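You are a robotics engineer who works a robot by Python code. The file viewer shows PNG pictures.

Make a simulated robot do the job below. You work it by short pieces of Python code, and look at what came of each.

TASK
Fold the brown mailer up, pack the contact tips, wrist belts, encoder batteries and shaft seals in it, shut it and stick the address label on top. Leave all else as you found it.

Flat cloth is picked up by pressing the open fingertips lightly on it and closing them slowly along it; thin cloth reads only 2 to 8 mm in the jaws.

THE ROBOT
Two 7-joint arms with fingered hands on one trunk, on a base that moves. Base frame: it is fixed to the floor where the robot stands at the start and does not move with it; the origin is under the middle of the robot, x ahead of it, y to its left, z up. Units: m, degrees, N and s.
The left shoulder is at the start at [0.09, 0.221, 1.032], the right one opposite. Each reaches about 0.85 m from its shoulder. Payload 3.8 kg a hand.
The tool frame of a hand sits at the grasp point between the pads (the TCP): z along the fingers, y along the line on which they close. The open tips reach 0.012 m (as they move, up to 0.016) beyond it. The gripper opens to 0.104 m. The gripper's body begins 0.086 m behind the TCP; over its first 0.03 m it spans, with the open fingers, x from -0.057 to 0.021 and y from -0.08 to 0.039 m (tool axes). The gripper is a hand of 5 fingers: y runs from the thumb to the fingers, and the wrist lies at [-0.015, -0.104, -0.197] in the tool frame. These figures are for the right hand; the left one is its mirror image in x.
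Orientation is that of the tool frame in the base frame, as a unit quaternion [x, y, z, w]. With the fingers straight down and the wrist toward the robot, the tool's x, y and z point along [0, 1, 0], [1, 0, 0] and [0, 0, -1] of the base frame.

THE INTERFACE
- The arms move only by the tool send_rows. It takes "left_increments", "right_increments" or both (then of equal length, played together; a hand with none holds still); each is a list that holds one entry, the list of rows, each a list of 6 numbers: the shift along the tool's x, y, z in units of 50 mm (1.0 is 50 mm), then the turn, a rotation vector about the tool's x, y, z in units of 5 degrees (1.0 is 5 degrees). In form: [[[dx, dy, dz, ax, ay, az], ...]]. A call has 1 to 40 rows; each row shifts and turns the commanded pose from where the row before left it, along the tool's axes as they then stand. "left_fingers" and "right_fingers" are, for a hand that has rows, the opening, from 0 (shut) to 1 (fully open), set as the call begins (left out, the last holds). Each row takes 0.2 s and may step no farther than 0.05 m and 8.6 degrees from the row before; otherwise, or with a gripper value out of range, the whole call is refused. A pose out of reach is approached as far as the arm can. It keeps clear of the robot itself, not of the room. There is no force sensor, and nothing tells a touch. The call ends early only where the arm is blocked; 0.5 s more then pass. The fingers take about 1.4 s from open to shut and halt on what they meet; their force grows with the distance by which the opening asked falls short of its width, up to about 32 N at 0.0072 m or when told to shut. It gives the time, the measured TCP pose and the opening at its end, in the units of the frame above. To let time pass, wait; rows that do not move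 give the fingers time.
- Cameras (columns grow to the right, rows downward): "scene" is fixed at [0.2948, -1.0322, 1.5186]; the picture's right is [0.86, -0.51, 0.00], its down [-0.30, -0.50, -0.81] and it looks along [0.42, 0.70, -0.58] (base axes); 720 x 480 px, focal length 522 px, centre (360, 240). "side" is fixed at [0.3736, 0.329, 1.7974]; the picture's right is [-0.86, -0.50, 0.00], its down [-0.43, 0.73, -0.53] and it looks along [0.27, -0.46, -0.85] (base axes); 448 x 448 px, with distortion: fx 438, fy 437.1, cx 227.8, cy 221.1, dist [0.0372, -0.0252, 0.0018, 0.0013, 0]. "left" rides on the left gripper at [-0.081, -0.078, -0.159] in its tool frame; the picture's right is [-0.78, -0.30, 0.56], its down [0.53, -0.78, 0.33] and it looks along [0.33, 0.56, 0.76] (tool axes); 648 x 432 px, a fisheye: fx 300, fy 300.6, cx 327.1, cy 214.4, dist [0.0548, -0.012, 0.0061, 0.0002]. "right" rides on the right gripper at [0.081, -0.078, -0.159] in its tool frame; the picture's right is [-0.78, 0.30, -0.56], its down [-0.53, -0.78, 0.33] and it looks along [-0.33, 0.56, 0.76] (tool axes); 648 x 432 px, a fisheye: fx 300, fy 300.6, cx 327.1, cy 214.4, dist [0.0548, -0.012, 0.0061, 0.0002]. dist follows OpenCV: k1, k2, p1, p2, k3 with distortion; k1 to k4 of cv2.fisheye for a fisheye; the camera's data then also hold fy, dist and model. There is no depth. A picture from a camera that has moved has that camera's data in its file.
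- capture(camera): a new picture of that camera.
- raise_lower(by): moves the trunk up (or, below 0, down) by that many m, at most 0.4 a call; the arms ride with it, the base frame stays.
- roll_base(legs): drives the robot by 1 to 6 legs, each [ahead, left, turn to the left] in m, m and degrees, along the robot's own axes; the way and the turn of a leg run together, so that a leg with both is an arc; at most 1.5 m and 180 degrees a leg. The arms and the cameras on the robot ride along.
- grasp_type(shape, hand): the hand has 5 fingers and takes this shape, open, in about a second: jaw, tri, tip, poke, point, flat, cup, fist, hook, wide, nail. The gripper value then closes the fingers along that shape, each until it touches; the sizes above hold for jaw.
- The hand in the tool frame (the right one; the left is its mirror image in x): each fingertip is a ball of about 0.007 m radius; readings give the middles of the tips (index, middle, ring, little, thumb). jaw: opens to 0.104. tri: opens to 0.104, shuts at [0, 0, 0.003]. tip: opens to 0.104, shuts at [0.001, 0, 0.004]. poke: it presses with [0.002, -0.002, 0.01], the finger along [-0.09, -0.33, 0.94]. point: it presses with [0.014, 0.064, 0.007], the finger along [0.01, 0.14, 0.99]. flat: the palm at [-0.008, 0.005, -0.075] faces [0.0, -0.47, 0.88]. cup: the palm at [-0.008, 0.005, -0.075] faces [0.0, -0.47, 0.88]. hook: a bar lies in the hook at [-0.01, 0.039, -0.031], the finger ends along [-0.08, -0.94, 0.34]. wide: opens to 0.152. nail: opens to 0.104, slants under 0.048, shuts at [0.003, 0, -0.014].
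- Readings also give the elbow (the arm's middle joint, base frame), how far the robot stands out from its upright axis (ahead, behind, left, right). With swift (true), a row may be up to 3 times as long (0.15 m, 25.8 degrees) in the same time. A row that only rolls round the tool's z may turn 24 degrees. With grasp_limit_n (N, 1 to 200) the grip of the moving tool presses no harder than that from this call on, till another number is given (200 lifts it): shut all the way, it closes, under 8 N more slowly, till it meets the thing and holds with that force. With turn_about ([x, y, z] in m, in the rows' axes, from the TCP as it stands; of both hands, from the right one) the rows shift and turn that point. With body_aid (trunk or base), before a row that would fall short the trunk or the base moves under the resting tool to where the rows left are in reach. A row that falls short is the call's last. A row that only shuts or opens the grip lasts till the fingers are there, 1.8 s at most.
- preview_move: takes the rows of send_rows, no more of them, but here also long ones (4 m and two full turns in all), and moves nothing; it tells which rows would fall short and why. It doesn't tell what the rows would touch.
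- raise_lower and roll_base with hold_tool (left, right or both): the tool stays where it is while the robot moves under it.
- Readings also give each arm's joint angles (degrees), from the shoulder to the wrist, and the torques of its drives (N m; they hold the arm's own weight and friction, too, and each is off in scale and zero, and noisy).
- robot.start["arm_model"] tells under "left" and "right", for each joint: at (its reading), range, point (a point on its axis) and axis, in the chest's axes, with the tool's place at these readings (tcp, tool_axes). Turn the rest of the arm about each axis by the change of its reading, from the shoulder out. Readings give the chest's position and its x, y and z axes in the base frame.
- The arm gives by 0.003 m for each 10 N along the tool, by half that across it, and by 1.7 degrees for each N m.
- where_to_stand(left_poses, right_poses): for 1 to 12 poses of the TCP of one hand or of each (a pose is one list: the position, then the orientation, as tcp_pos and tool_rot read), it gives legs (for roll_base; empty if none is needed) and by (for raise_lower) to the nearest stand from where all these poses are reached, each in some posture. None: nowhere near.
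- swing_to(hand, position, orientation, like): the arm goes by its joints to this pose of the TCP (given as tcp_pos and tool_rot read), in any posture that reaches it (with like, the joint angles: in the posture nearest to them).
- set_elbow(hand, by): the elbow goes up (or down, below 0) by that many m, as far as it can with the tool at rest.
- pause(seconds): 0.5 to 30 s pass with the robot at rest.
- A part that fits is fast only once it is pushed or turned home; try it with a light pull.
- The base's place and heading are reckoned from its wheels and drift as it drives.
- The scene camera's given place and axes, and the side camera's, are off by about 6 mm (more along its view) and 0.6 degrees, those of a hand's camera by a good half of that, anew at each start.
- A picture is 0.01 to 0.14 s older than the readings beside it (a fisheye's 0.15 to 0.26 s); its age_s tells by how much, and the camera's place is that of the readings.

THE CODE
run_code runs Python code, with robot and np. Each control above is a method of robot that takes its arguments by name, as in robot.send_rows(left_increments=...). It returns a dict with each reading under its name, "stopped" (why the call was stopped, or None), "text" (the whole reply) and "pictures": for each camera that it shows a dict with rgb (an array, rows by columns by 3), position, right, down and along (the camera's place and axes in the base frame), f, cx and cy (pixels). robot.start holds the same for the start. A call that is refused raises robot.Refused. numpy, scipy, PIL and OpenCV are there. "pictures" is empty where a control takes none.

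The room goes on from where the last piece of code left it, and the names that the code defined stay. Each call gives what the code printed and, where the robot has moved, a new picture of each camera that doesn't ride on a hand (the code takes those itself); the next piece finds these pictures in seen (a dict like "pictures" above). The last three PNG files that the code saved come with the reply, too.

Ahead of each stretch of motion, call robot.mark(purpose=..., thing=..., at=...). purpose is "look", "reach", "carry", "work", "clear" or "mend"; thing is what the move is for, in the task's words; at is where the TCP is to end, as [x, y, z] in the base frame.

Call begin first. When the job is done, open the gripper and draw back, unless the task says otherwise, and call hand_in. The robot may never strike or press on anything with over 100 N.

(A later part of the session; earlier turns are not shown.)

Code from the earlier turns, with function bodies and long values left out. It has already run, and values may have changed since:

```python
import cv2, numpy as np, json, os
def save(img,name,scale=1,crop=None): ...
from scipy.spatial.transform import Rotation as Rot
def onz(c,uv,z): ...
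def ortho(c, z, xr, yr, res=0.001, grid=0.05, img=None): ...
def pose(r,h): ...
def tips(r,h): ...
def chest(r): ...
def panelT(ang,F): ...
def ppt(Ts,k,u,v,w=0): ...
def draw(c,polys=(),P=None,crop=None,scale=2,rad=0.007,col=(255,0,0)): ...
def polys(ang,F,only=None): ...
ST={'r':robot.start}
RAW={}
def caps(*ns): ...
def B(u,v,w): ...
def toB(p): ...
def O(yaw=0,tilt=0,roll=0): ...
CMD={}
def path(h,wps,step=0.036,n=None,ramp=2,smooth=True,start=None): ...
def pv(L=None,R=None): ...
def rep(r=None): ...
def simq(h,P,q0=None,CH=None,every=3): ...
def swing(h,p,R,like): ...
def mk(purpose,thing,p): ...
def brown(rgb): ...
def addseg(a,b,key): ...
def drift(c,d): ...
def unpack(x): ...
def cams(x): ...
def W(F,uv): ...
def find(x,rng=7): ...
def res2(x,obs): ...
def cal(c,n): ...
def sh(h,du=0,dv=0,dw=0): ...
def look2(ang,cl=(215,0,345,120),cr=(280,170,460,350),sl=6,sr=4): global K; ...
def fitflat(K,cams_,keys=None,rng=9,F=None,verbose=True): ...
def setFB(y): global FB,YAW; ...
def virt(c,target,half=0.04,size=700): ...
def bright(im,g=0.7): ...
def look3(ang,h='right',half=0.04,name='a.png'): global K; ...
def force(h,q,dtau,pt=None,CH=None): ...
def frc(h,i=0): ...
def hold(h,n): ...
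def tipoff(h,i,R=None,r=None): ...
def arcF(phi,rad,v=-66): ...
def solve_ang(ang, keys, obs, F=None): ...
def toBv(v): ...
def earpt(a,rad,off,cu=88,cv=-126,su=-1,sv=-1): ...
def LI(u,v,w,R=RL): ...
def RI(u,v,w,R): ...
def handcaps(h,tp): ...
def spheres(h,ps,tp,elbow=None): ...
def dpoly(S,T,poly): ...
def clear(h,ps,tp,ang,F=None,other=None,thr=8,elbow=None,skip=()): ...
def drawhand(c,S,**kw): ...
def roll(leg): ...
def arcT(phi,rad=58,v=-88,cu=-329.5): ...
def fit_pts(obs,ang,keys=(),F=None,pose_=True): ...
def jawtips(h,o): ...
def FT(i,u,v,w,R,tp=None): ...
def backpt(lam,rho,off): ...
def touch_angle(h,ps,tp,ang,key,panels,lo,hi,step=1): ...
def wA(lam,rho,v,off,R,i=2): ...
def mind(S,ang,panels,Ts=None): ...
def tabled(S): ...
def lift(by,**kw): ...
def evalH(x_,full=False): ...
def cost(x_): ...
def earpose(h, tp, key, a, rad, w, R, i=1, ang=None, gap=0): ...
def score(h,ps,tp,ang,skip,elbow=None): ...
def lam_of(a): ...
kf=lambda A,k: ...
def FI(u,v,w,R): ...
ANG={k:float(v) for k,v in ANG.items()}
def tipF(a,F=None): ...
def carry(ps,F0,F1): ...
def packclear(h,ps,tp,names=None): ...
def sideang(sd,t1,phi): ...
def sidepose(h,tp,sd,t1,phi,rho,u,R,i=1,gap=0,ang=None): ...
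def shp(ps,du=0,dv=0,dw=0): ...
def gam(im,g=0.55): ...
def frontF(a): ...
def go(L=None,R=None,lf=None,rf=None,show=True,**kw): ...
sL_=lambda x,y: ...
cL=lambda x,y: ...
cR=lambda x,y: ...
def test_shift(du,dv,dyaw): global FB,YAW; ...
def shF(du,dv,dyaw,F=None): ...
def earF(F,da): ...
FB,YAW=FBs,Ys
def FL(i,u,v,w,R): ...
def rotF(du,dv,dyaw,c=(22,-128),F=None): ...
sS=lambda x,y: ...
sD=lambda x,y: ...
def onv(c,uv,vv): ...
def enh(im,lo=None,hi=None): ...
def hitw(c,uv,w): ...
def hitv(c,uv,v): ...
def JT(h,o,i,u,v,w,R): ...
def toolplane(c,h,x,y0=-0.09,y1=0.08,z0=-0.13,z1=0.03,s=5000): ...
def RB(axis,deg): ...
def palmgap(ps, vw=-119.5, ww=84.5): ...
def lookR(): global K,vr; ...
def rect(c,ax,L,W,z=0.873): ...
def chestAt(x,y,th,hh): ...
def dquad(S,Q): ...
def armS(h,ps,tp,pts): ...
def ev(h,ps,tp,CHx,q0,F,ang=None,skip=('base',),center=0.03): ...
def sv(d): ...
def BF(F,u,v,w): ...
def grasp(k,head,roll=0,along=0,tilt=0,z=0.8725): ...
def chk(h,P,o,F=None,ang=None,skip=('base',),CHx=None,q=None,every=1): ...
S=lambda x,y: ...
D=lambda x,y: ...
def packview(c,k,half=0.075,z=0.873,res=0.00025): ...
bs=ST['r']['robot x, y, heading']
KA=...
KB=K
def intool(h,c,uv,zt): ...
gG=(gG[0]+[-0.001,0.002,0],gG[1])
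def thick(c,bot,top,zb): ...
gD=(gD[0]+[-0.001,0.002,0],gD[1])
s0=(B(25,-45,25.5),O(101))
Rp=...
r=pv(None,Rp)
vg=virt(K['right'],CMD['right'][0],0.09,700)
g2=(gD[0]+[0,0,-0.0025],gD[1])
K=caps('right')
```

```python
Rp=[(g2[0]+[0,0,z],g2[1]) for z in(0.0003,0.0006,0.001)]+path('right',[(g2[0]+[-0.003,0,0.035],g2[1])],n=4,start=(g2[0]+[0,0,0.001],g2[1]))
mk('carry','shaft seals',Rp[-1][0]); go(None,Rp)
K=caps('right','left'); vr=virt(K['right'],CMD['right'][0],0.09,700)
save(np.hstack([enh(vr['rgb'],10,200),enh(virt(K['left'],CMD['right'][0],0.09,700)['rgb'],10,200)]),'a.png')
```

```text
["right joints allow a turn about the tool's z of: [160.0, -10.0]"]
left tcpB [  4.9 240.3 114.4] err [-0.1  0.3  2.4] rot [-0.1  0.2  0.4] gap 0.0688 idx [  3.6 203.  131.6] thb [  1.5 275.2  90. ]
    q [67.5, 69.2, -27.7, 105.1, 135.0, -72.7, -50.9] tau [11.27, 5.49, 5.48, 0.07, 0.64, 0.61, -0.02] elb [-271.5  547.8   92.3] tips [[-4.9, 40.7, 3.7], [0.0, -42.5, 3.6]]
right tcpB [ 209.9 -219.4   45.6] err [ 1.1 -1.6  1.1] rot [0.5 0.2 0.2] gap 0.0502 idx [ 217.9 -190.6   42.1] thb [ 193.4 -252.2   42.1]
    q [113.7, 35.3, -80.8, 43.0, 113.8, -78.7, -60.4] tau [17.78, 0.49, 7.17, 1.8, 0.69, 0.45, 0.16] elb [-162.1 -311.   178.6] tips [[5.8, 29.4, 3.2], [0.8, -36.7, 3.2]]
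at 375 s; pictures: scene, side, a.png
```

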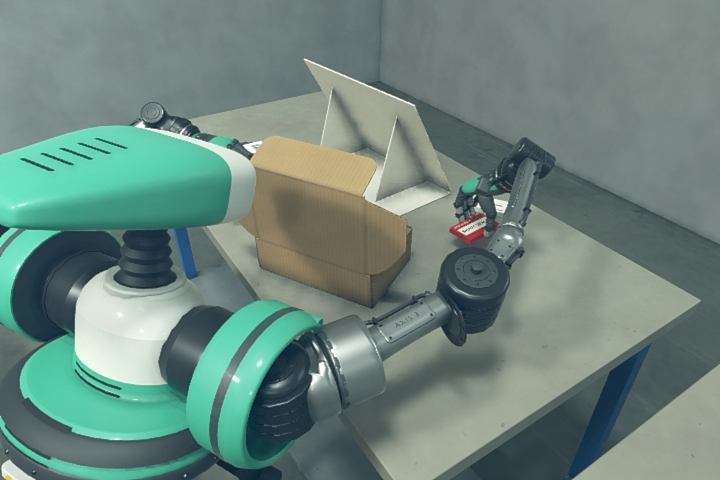

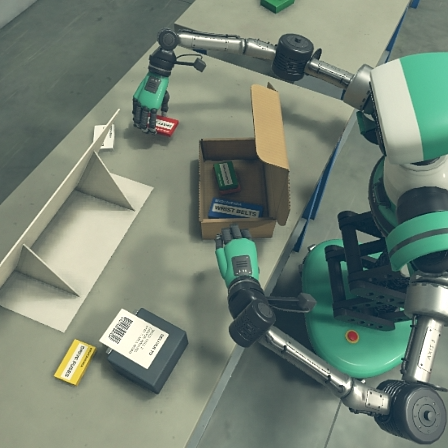

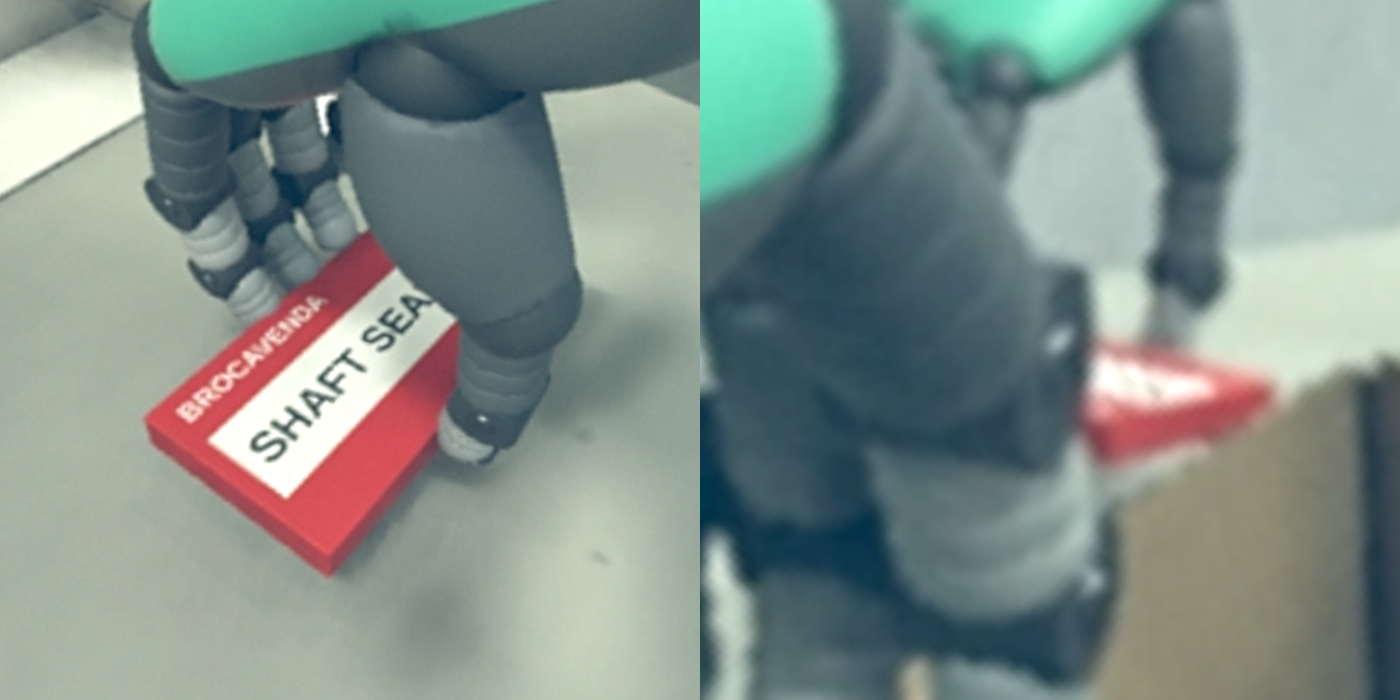

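```python
p,R=pose(ST['r'],'right'); c1,c2=[onz(vr,uv,p[2]-0.002) for uv in[(145,417),(331,553)]]
e=(c1-c2)/np.linalg.norm(c1-c2); a=np.array([e[1],-e[0],0]); print(np.linalg.norm(c1-c2),a)
cor=[R.T@(q-p) for q in(c1,c2,c2+a*0.0995,c1+a*0.0995)]
Rf=O(96,0,-2); tg=B(20,-46,41)
print([toB(tg+Rf@q).round().tolist() for q in cor],toB(tg+Rf@np.mean(cor,0)))
Rp=path('right',[(B(195,-205,92),O(68,0,-5)),(B(110,-128,120),O(86,0,-3)),(B(28,-54,114),O(97,0,-2)),(B(20,-46,84),Rf),(tg,Rf)],step=0.034,ramp=3)
chk('right',Rp,0.5,every=2); r=pv(None,Rp)
for ps in Rp: 
    Q=np.array([toB(ps[0]+ps[1]@q) for q in cor])
    if Q[:,2].min()<110: print(Q[:,0].min(),Q[:,0].max(),Q[:,1].min(),Q[:,2].min()-11)
```

```text
0.057215565160040165 [0.9853 0.1707 0.    ]
[[-32.0, -26.0, 41.0], [-22.0, -83.0, 41.0], [76.0, -66.0, 37.0], [66.0, -10.0, 37.0]] [ 22.  -46.1  38.9]
0 [ 208. -217.   54.] e0 q[114, 35, -81, 44, 113, -79, -60] mar36(j6) cl70 wR:fore elz1.05
2 [ 196. -206.   91.] e0 q[118, 35, -80, 44, 114, -83, -60] mar31(j6) cl66 wR:fore elz1.06
4 [ 156. -169.  113.] e0 q[119, 38, -79, 55, 117, -88, -59] mar27(j6) cl63 front:idxD elz1.06
6 [ 104. -122.  120.] e0 q[118, 42, -77, 70, 121, -88, -56] mar26(j6) cl25 front:idxD elz1.06
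8 [ 50. -74. 118.] e0 q[117, 44, -76, 85, 123, -86, -50] mar29(j6) cl24 rR:thb elz1.06
10 [ 20. -46.  90.] e0 q[115, 46, -77, 94, 123, -81, -48] mar33(j6) cl4 tuck:cam elz1.05
12 [ 20. -46.  49.] e0 q[111, 48, -78, 97, 120, -77, -49] mar37(j6) cl12 wR:cam elz1.03
13 [ 20. -46.  41.] e0 q[110, 48, -79, 97, 120, -77, -50] mar38(j6) cl11 wR:cam elz1.03
every row is in reach
152.4 266.0 -262.9 40.3
148.9 262.1 -258.5 58.099999999999994
141.5 254.0 -250.0 77.3
126.3 236.6 -231.6 89.9
-31.5 76.2 -83.1 74.3
-31.8 75.8 -82.7 50.1
-31.8 75.8 -82.7 33.9
-31.8 75.8 -82.7 25.6
at 375 s; pictures: scene, side
```

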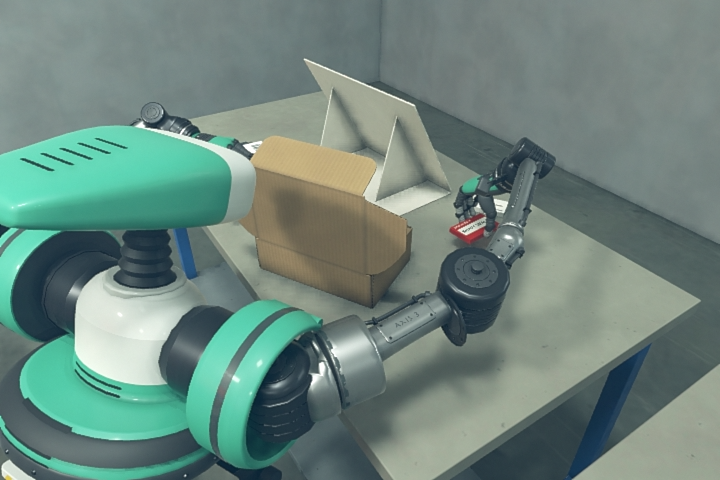

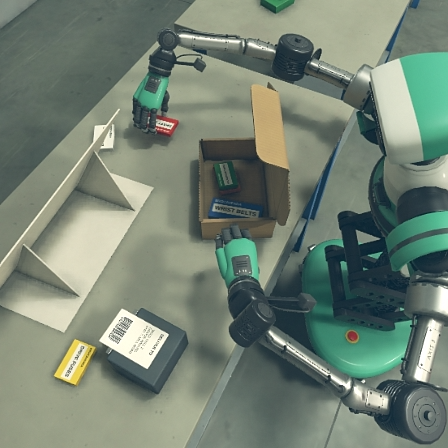

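```python
Rf=O(100,0,-1); tg=B(20,-55,41)
print([toB(tg+Rf@q).round().tolist() for q in cor])
Rp=path('right',[(B(195,-205,92),O(68,0,-5)),(B(110,-132,120),O(88,0,-3)),(B(27,-62,114),O(100,0,-1)),(B(20,-55,84),Rf),(tg,Rf)],step=0.034,ramp=3)
chk('right',Rp[8:],0.5); r=pv(None,Rp)
if 'every' in r['text']:
    mk('carry','shaft seals',tg); go(None,Rp)
    K=caps('left','right')
    save(np.hstack([enh(virt(K['left'],B(10,-30,30),0.12,700)['rgb'],10,200),enh(virt(K['right'],CMD['right'][0],0.11,700)['rgb'],10,200)]),'a.png')
```

```text
[[-33.0, -39.0, 42.0], [-20.0, -94.0, 42.0], [77.0, -71.0, 36.0], [64.0, -16.0, 36.0]]
0 [ 48. -80. 118.] e0 q[117, 44, -76, 83, 124, -88, -53] mar26(j6) cl22 rR:thb elz1.06
1 [ 29. -64. 115.] e0 q[117, 44, -76, 87, 125, -88, -53] mar26(j6) cl27 rR:thb elz1.06
2 [ 20. -55.  89.] e0 q[114, 45, -76, 91, 124, -85, -52] mar30(j6) cl18 tuck:cam elz1.04
3 [ 20. -55.  65.] e0 q[112, 46, -77, 93, 123, -83, -53] mar32(j6) cl21 wR:cam elz1.04
4 [ 20. -55.  49.] e0 q[111, 47, -78, 94, 122, -81, -54] mar33(j6) cl19 wR:cam elz1.03
5 [ 20. -55.  41.] e0 q[110, 47, -78, 94, 122, -80, -55] mar34(j6) cl18 iR:thbB elz1.03
every row is in reach
["right joints allow a turn about the tool's z of: [240.0, -120.0]"]
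left tcpB [  4.7 240.1 114.7] err [-0.3  0.1  2.7] rot [-0.1  0.1  0.2] gap 0.0688 idx [  3.2 202.8 131.9] thb [  1.4 275.   90.3]
    q [67.1, 69.1, -27.9, 105.0, 134.9, -72.6, -51.3] tau [10.78, 6.33, 5.53, -0.32, 0.57, 0.59, -0.01] elb [-272.4  548.4   94.4] tips [[-4.9, 40.7, 3.7], [0.0, -42.5, 3.6]]
right tcpB [ 20.2 -56.8  44.4] err [ 0.2 -1.8  3.4] rot [0.5 0.2 0.1] gap 0.0505 idx [  8.6 -27.8  41. ] thb [ 25.9 -93.   40.9]
    q [108.6, 47.4, -76.4, 94.0, 121.5, -81.2, -54.6] tau [12.96, 0.02, 9.06, 0.35, 0.59, 0.59, 0.08] elb [-200.4 -362.6  162.1] tips [[6.4, 30.6, 3.6], [0.8, -36.7, 3.2]]
at 379 s; pictures: scene, side, a.png
```

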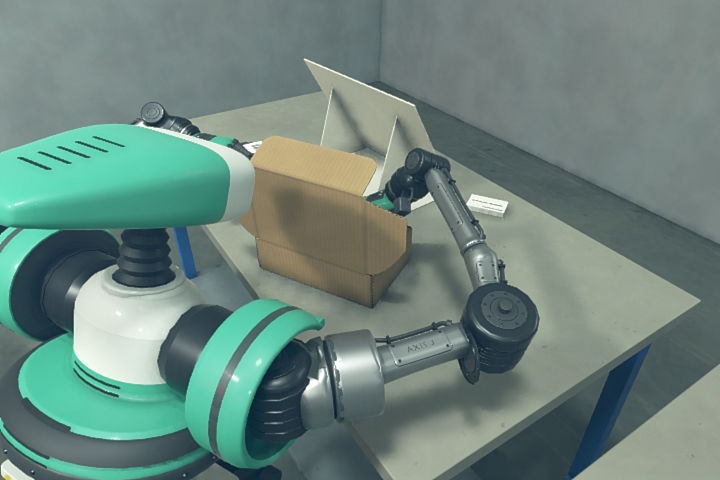

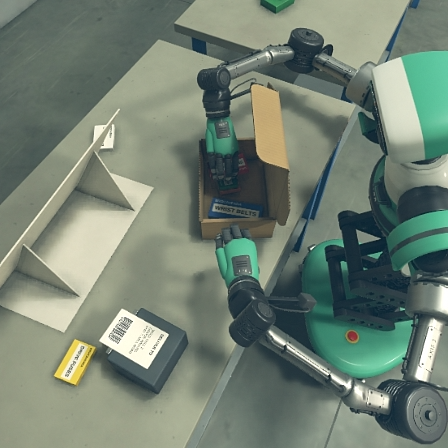

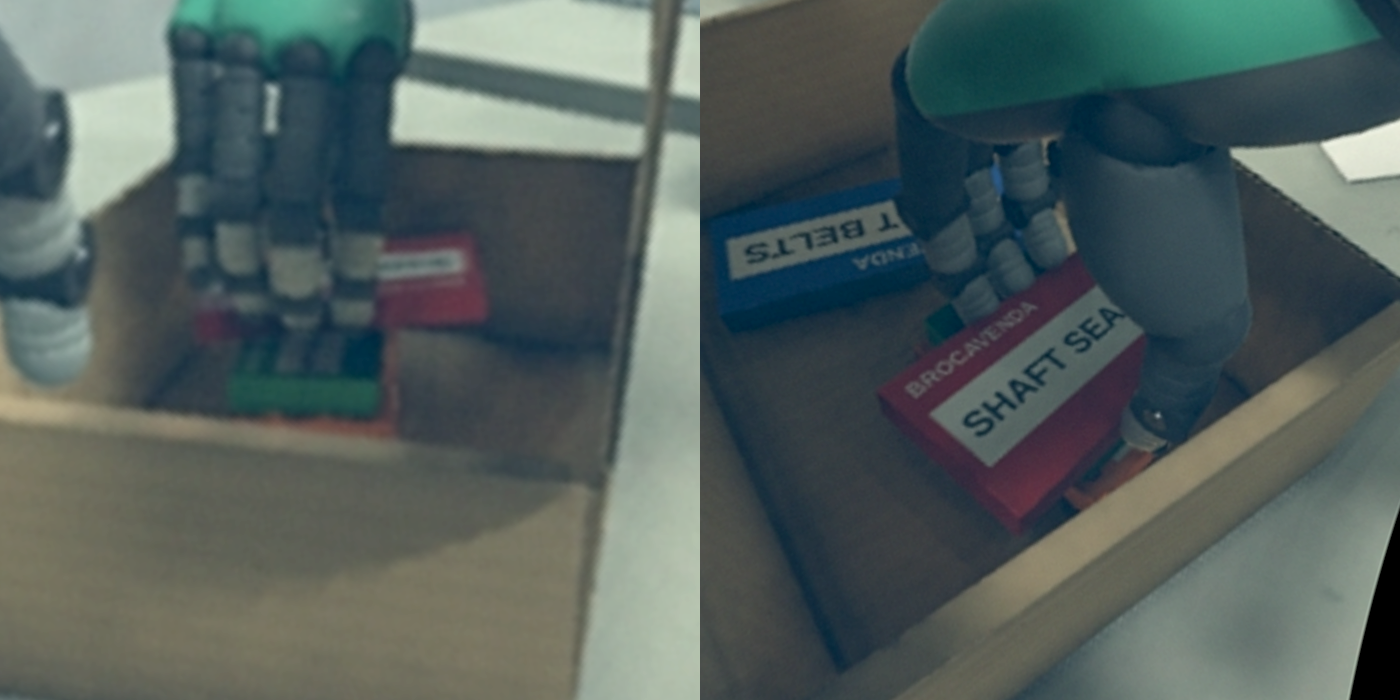

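```python
def VO(sd,th,pitch=0,roll=0):
    # sd=-1 right, +1 left; hand points inward, th forward of that, index up; pitch>0 points it down
    t=np.radians(th); z=np.array([np.sin(t),-sd*np.cos(t),0]); y=np.array([np.cos(t),sd*np.sin(t),0]); x=np.cross(y,z)
    R=FB[:3,:3]@np.c_[x,y,z]
    return R@Rot.from_euler('y',pitch*(1 if sd>0 else -1),degrees=True).as_matrix()@Rot.from_euler('z',roll,degrees=True).as_matrix()
print(toBv(VO(-1,20,10)[:,2]),toBv(VO(1,20,10)[:,2]))
def lidang(lam,wg=None,tuck=68.5,back=85.5):
    a=dict(ANG); a.update(back=back,lid=lam+90-back,tuck=tuck)
    if wg is not None: a.update(wR=wg,wL=wg)
    return a
TH=np.array([0,-0.008,0.003])
def wingpose(sd,lam,phi,th,s=120,back=85.5,dd=0,out=0):
    a=lidang(lam,phi,back=back); Ts=panelT(a,FB); d=70.6-0.16*phi+dd
    P=ppt(Ts,'wL' if sd>0 else 'wR',-164.5-s,sd*(118+d),-8.5-out); R=VO(sd,th)
    return (P-R@TH,R),a
def tuckpose(lam,phi,t,o,tilt,v=0,head=0,back=88):
    a=lidang(lam,89,phi,back); Ts=panelT(a,FB); P=ppt(Ts,'tuck',-329.5-t,v,-8.5); R=O(head,tilt)
    return (P-R@jawtips('right',o)[1],R),a
for hh in (0.085,0.135,0.185):
    CHx=chestAt(*bs,hh); print('== trunk',hh)
    for sd,h,q0 in((-1,'right',[70,50,-50,110,100,0,-30]),(1,'left',[70,50,-50,110,100,0,-30])):
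        q=q0
        for lam,phi,th in[(-3.5,3,20),(10,92,25),(54,92,30)]:
            ps,a=wingpose(sd,lam,phi,th); d=ev(h,ps,jawtips(h,0),CHx,q,FB,a,skip=('base','wR','wL')); q=d['q']; print(h,lam,toB(ps[0]),sv(d),toB(d['el']))
    ps=(B(-135,-5,75),VO(1,0)); d=ev('left',ps,jawtips('left',0),CHx,q,FB,lidang(55,89)); print('stop',sv(d),toB(d['el']))
    q=[100,50,-70,80,100,-70,0]
    for lam,phi,tl in[(45,68,8),(58,100,0),(73,100,-15)]:
        ps,a=tuckpose(lam,phi,38,0.7,tl,v=15); d=ev('right',ps,jawtips('right',0.7),CHx,q,FB,a,skip=('base','tuck')); q=d['q']; print('tuck',lam,toB(ps[0]),sv(d),toB(d['el']))
```

```text
[ 336.8241  925.4166 -173.6482] [ 336.8241 -925.4166 -173.6482]
== trunk 0.085
right -3.5 [ -96.4 -194.   199.2] e0 q[48, 119, -68, 138, 68, 35, 106] mar5(j4) cl61 lid:thb elz1.23 [-525.9 -420.8  365.7]
right 10 [  -8.7 -130.6  188.2] e0 q[54, 93, -64, 133, 118, 20, 51] mar10(j4) cl38 lid:thb elz1.13 [-444.3 -448.3  266. ]
right 54 [  44.7 -131.1  104.9] e0 q[48, 76, -67, 119, 115, 25, 45] mar24(j4) cl-2 sR:rngD elz1.06 [-393.5 -434.9  200.1]
left -3.5 [-96.4 194.  199.2] e33 q[15, 108, -37, 143, 99, 38, 70] mar1(j4) cl61 lid:thb elz1.20 [-404.3  569.9  339.7]
left 10 [ -8.7 130.6 188.2] e0 q[33, 69, -44, 141, 160, 37, -6] mar2(j4) cl38 lid:thb elz1.03 [-352.   549.9  164. ]
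left 54 [ 44.7 131.1 104.9] e0 q[30, 56, -49, 125, 142, 34, -1] mar18(j4) cl-2 sL:rngD elz0.97 [-340.4  513.9  104.9]
stop e0 q[26, 53, -63, 134, 128, 20, -1] mar9(j4) cl-4 back:midP elz0.94 [-353.9  500.3   81.1]
tuck 45 [ 23.7  26.  190.8] e0 q[111, 33, -84, 112, 60, -87, 76] mar28(j6) cl12 lid:thb elz1.18 [-202.1 -300.5  322.5]
tuck 58 [ 31.4  26.  142.7] e0 q[108, 31, -87, 107, 63, -84, 74] mar30(j6) cl0 lid:thb elz1.17 [-194.8 -293.1  306.1]
tuck 73 [ 43.5  26.  109.9] e0 q[105, 26, -88, 91, 76, -85, 63] mar30(j6) cl0 lid:thb elz1.16 [-180.9 -266.5  296.3]
== trunk 0.135
right -3.5 [ -96.4 -194.   199.2] e0 q[38, 108, -69, 131, 69, 36, 97] mar13(j4) cl61 lid:thb elz1.24 [-506.8 -439.4  382.8]
right 10 [  -8.7 -130.6  188.2] e0 q[43, 84, -65, 125, 105, 23, 58] mar18(j4) cl38 lid:thb elz1.15 [-438.4 -443.7  288.7]
right 54 [  44.7 -131.1  104.9] e0 q[40, 68, -67, 108, 100, 26, 55] mar35(j4) cl-2 sR:rngD elz1.08 [-395.  -418.4  221.2]
left -3.5 [-96.4 194.  199.2] e8 q[38, 95, -70, 143, 106, 35, 50] mar1(j4) cl61 lid:thb elz1.19 [-430.1  580.5  328.5]
left 10 [ -8.7 130.6 188.2] e0 q[45, 69, -68, 132, 140, 37, 12] mar11(j4) cl38 lid:thb elz1.09 [-348.6  546.2  230.7]
left 54 [ 44.7 131.1 104.9] e0 q[40, 56, -69, 114, 126, 38, 20] mar29(j4) cl-2 sL:rngD elz1.04 [-328.   509.1  176.4]
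stop e0 q[32, 51, -77, 122, 102, 23, 28] mar21(j4) cl-4 back:midP elz1.01 [-344.3  493.   144. ]
tuck 45 [ 23.7  26.  190.8] e0 q[101, 33, -88, 111, 53, -82, 78] mar32(j6) cl12 lid:thb elz1.21 [-216.3 -299.1  351.6]
tuck 58 [ 31.4  26.  142.7] e0 q[97, 31, -90, 104, 57, -79, 74] mar35(j6) cl0 lid:thb elz1.20 [-209.4 -288.7  333.5]
tuck 73 [ 43.5  26.  109.9] e0 q[95, 24, -89, 87, 70, -80, 62] mar35(j6) cl0 lid:thb elz1.19 [-195.7 -258.4  323.3]
== trunk 0.185
right -3.5 [ -96.4 -194.   199.2] e0 q[32, 97, -72, 121, 66, 38, 94] mar22(j4) cl61 lid:thb elz1.25 [-496.8 -446.5  391.2]
right 10 [  -8.7 -130.6  188.2] e0 q[35, 76, -66, 115, 92, 24, 65] mar29(j4) cl38 lid:thb elz1.17 [-436.5 -432.3  308.2]
right 54 [  44.7 -131.1  104.9] e0 q[34, 60, -68, 95, 85, 28, 66] mar48(j4) cl-2 sR:rngD elz1.11 [-396.4 -395.1  244.3]
left -3.5 [-96.4 194.  199.2] e0 q[38, 87, -81, 135, 102, 37, 49] mar8(j4) cl61 lid:thb elz1.21 [-427.2  576.8  348. ]
left 10 [ -8.7 130.6 188.2] e0 q[43, 64, -77, 122, 126, 37, 24] mar21(j4) cl38 lid:thb elz1.13 [-352.1  532.8  270.7]
left 54 [ 44.7 131.1 104.9] e0 q[38, 50, -76, 101, 114, 38, 33] mar42(j4) cl-2 sL:rngD elz1.08 [-330.9  488.5  219. ]
stop e0 q[33, 46, -85, 109, 85, 28, 46] mar34(j4) cl-4 back:midP elz1.06 [-343.2  474.5  194.3]
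tuck 45 [ 23.7  26.  190.8] e0 q[91, 32, -91, 107, 45, -77, 79] mar36(j4) cl12 lid:thb elz1.24 [-231.8 -293.7  380. ]
tuck 58 [ 31.4  26.  142.7] e0 q[87, 29, -92, 99, 50, -74, 74] mar40(j6) cl0 lid:thb elz1.22 [-225.7 -280.1  360.5]
tuck 73 [ 43.5  26.  109.9] e0 q[85, 22, -90, 80, 66, -75, 59] mar40(j6) cl0 lid:thb elz1.21 [-212.5 -244.8  349.9]
at 379 s; pictures: none, as the robot has not moved
```

```python
K=caps('left','right','side','scene')
c0=np.array([0.67,0.18,0.92])
ims=[enh(virt(K['side'],c0,0.11,650)['rgb'],10,255),enh(virt(KA['left'],c0,0.11,650)['rgb'],10,255),enh(virt(K['right'],c0,0.11,650)['rgb'],10,200),enh(virt(K['scene'],c0,0.11,650)['rgb'],10,255)]
save(np.vstack([np.hstack(ims[:2]),np.hstack(ims[2:])]),'a.png')
save(np.hstack([K['left']['rgb'],K['right']['rgb']]),'b.png')
save(np.hstack([KA['left']['rgb'],KB['left']['rgb']]),'c.png')
```

```text
at 379 s; pictures: a.png, b.png, c.png
```

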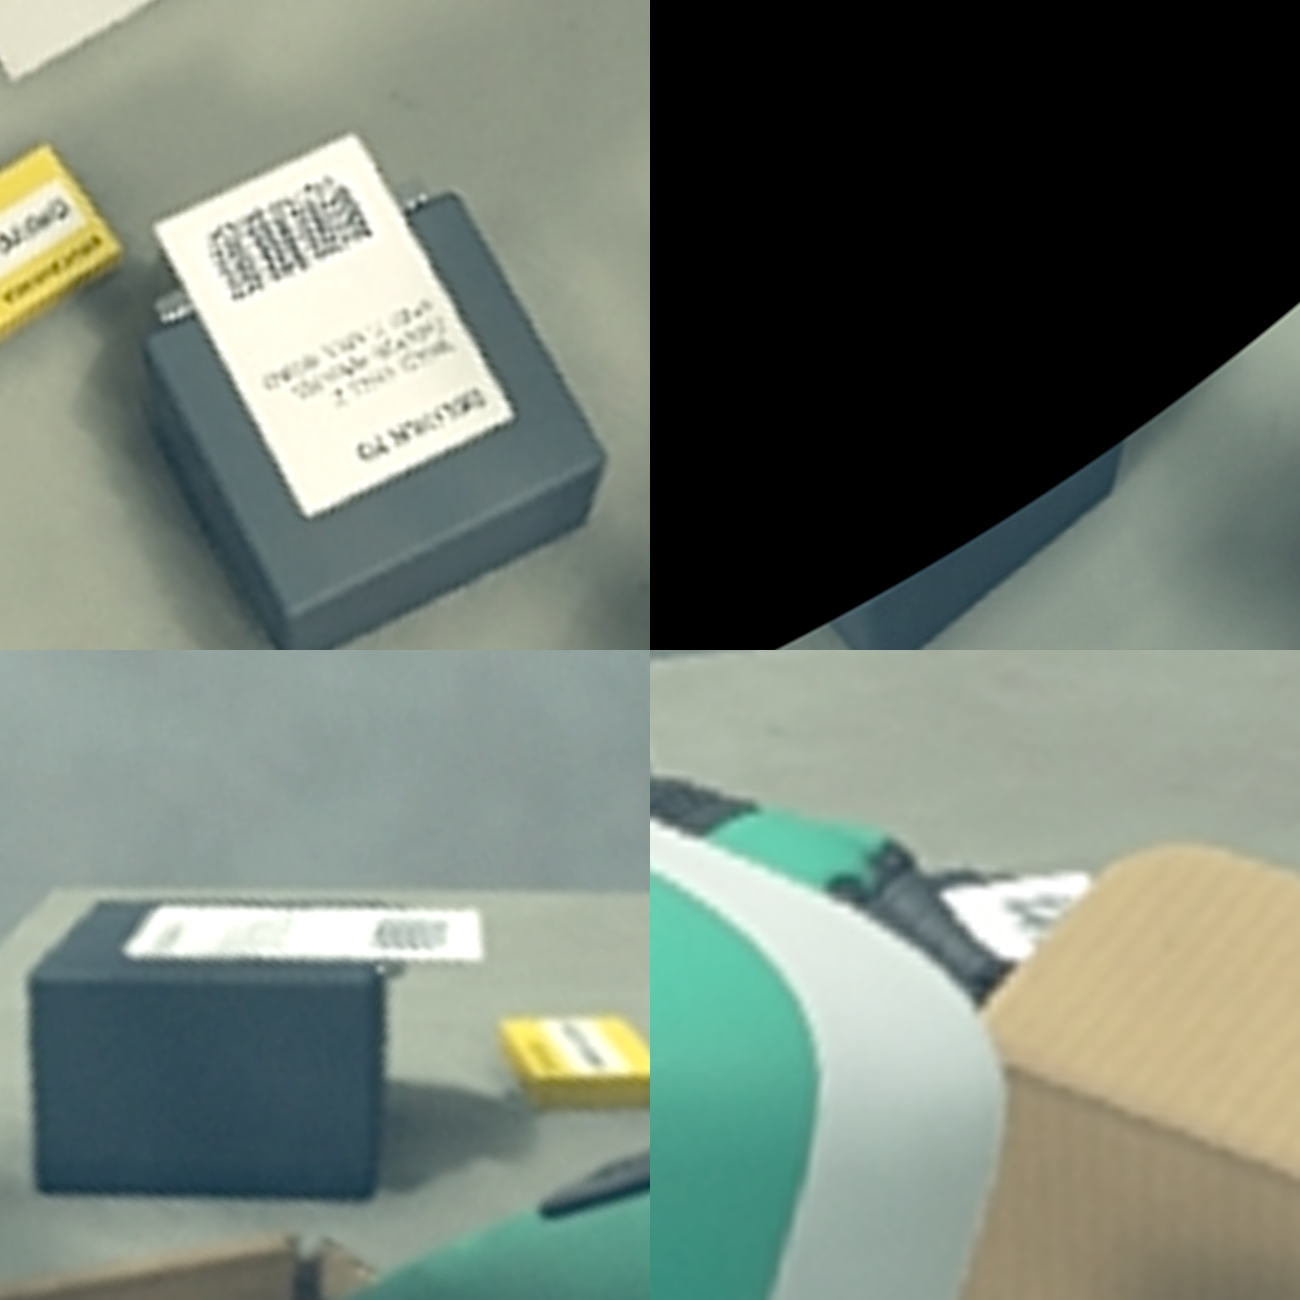

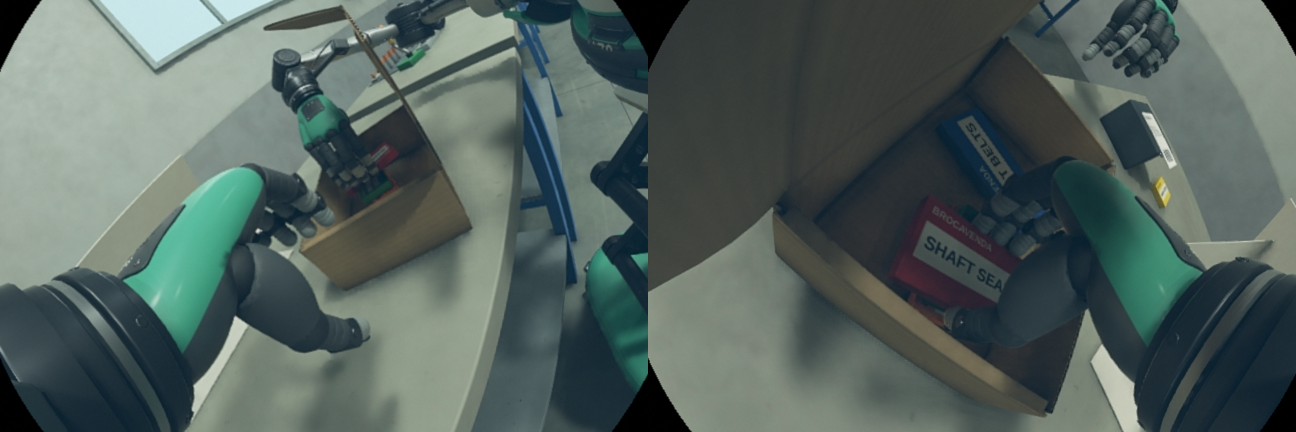

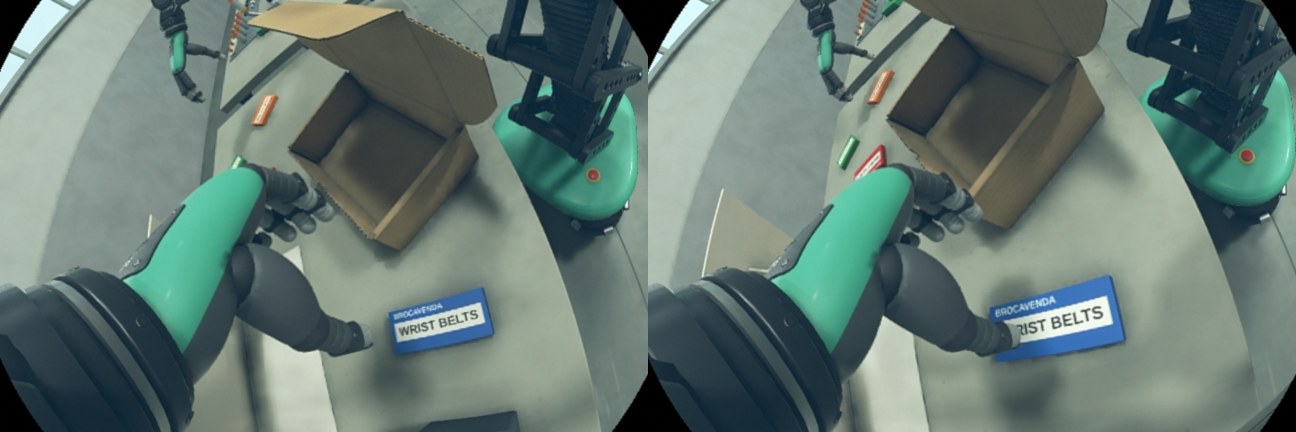

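```python
s0=(B(20,-55,39.5),Rf)
Rp=[s0]*2+path('right',[(B(22,-55,80),Rf),(B(28,-66,114),O(100)),(B(24,-150,122),O(97,12)),(B(5,-240,112),O(85,30))],step=0.038,start=s0)
chk('right',Rp,0.7,every=2); r=pv(None,Rp)
if 'every' in r['text']:
    mk('clear','shaft seals',Rp[-1][0]); go(None,Rp,rf=0.7)
    K=caps('left','right','side'); K3=K
    save(np.hstack([enh(virt(K['left'],B(10,-30,30),0.12,700)['rgb'],10,200),cv2.resize(ortho(K['side'],0.885,(0.56,0.82),(-0.40,-0.14),res=0.0004,img=gam(K['side']['rgb'],0.6)),(700,700))]),'a.png')
```

```text
0 [ 20. -55.  39.] e0 q[108, 47, -77, 94, 121, -81, -54] mar34(j6) cl13 iR:thb elz1.02
2 [ 20. -55.  51.] e0 q[110, 47, -76, 94, 121, -82, -54] mar33(j6) cl13 iR:thb elz1.03
4 [ 26. -63. 110.] e0 q[115, 43, -74, 87, 125, -89, -52] mar25(j6) cl19 rR:thb elz1.05
6 [  27. -125.  121.] e0 q[112, 52, -70, 84, 131, -91, -59] mar23(j6) cl38 sR:thb elz1.04
8 [  18. -188.  121.] e0 q[106, 63, -67, 84, 140, -90, -65] mar24(j5) cl41 rR:midD elz1.02
10 [   8. -232.  114.] e0 q[100, 73, -65, 84, 149, -87, -70] mar15(j5) cl69 sR:idxD elz1.01
11 [   5. -240.  112.] e0 q[99, 74, -65, 84, 151, -86, -71] mar13(j5) cl75 sR:idxD elz1.01
every row is in reach
["right joints allow a turn about the tool's z of: [240.0, -40.0]"]
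left tcpB [  4.8 240.2 114.5] err [-0.2  0.2  2.5] rot [-0.1  0.1  0.5] gap 0.0688 idx [  3.5 202.8 131.7] thb [  1.4 275.   90.1]
    q [66.8, 69.1, -28.0, 105.0, 134.9, -72.5, -51.5] tau [12.09, 6.22, 5.14, 0.07, 0.64, 0.6, -0.07] elb [-271.2  549.6   96.4] tips [[-4.9, 40.7, 3.7], [0.0, -42.5, 3.6]]
right tcpB [   7.1 -242.5  115.2] err [ 2.1 -2.5  3.2] rot [0.4 0.2 0.3] gap 0.0748 idx [   4.5 -202.   133.7] thb [   3.1 -279.2   90.6]
    q [97.6, 73.7, -64.2, 83.1, 150.4, -86.7, -71.5] tau [10.32, 2.55, 8.76, 1.0, 1.21, 0.39, 0.08] elb [-313.2 -433.   146.6] tips [[6.0, 44.0, 4.4], [0.9, -44.3, 2.6]]
at 381 s; pictures: scene, side, a.png
```

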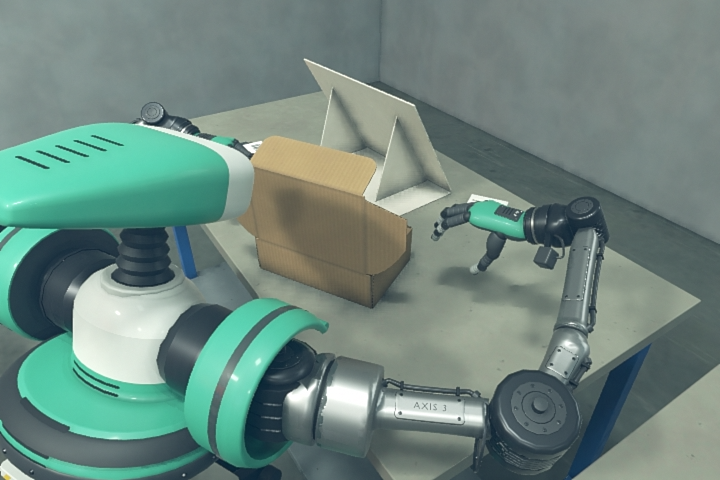

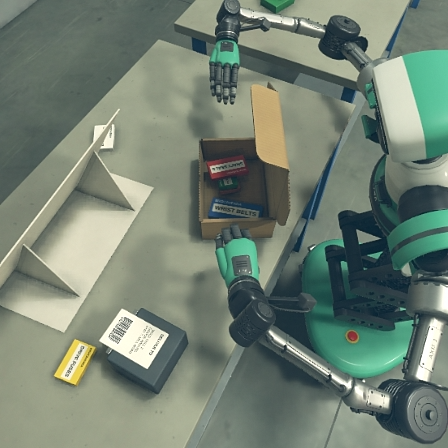

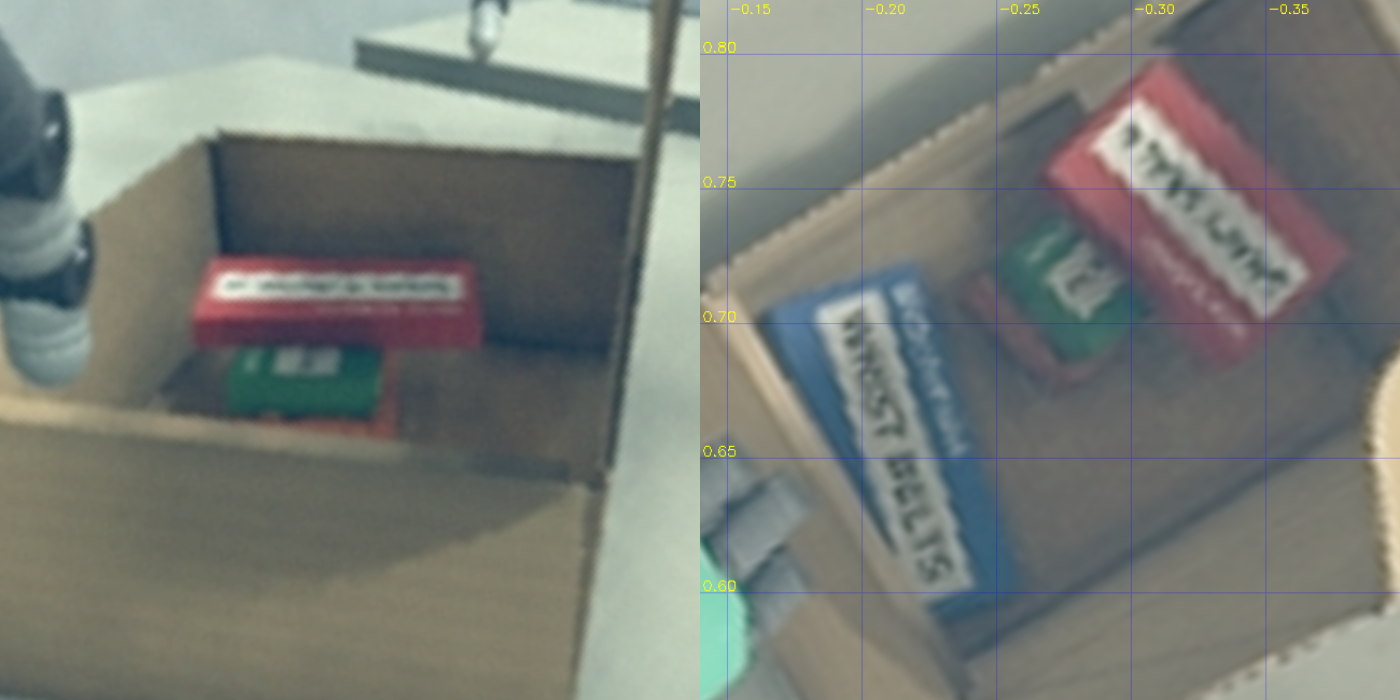

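```python
mk('reach','lid of the mailer',CMD['right'][0]+[0,0,0.18]); r=lift(0.18); CH=chest(ST['r'])
K=caps('left','right','side','scene')
save(np.hstack([draw(K['left'],polys(ANG,FB),crop=(120,0,520,330),scale=2),draw(K['right'],polys(ANG,FB),crop=(128,0,528,330),scale=2)]),'a.png')
```

```text
left moved [  0.   -0.9 177. ]
right moved [ -0.8   0.7 177.1]
[0.2211, -0.483, 1.2191] [0.8657, 0.495, -0.0749] [-0.29, 0.166]
left tcpB [  4.3 239.4 291.5] err [-0.7 -0.6 -0.5] rot [-0.   0.4  0.3] gap 0.0688 idx [  3.  202.  308.7] thb [  0.9 274.3 267.1]
    q [51.5, 42.8, -13.1, 89.6, 111.2, -89.7, -48.2] tau [14.64, 5.09, 3.44, 3.19, 0.68, 0.54, 0.01] elb [-265.8  474.4  226.3] tips [[-4.9, 40.7, 3.7], [0.0, -42.5, 3.6]]
right tcpB [   6.8 -241.5  292.3] err [ 1.8 -1.5  0.3] rot [0.5 0.4 0.1] gap 0.0748 idx [   4.4 -201.   310.8] thb [   2.6 -278.2  267.6]
    q [65.1, 46.9, -22.1, 63.9, 119.0, -103.0, -65.2] tau [13.97, 4.6, 5.98, 4.77, 1.05, 0.43, 0.08] elb [-288.1 -366.9  278.6] tips [[6.0, 44.0, 4.4], [0.9, -44.3, 2.6]]
at 384 s; pictures: scene, side, a.png
```

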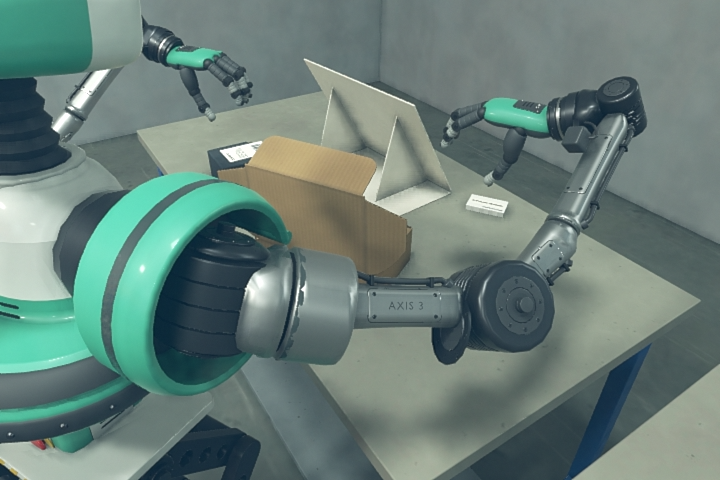

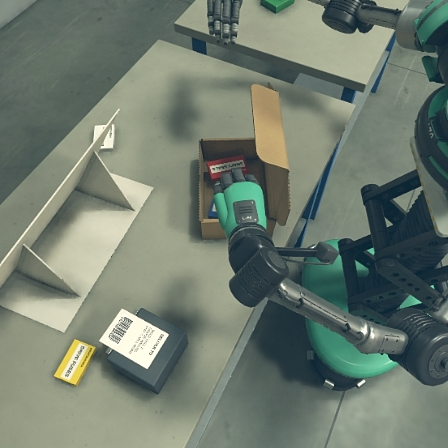

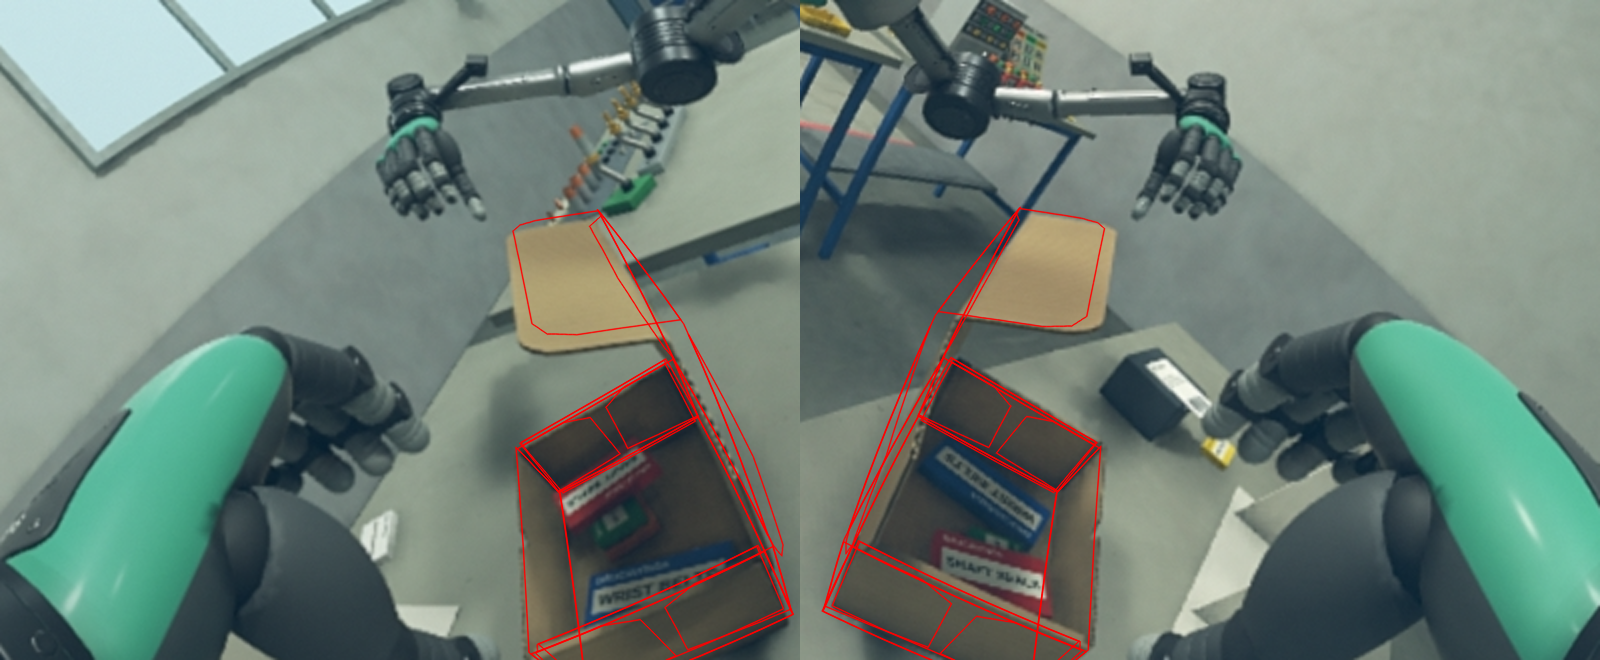

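```python
K4=K
VL=virt(K['left'],B(-30,100,160),0.14,900); VR=virt(K['right'],B(-30,-100,160),0.14,900)
save(np.hstack([gam(VL['rgb'],0.8),gam(VR['rgb'],0.8)]),'a.png')
save(np.hstack([draw(K['scene'],polys(ANG,FB),crop=(200,110,440,350),scale=4),draw(K['side'],polys(ANG,FB),crop=(160,75,320,235),scale=6)]),'b.png')
```

```text
at 384 s; pictures: a.png, b.png
```

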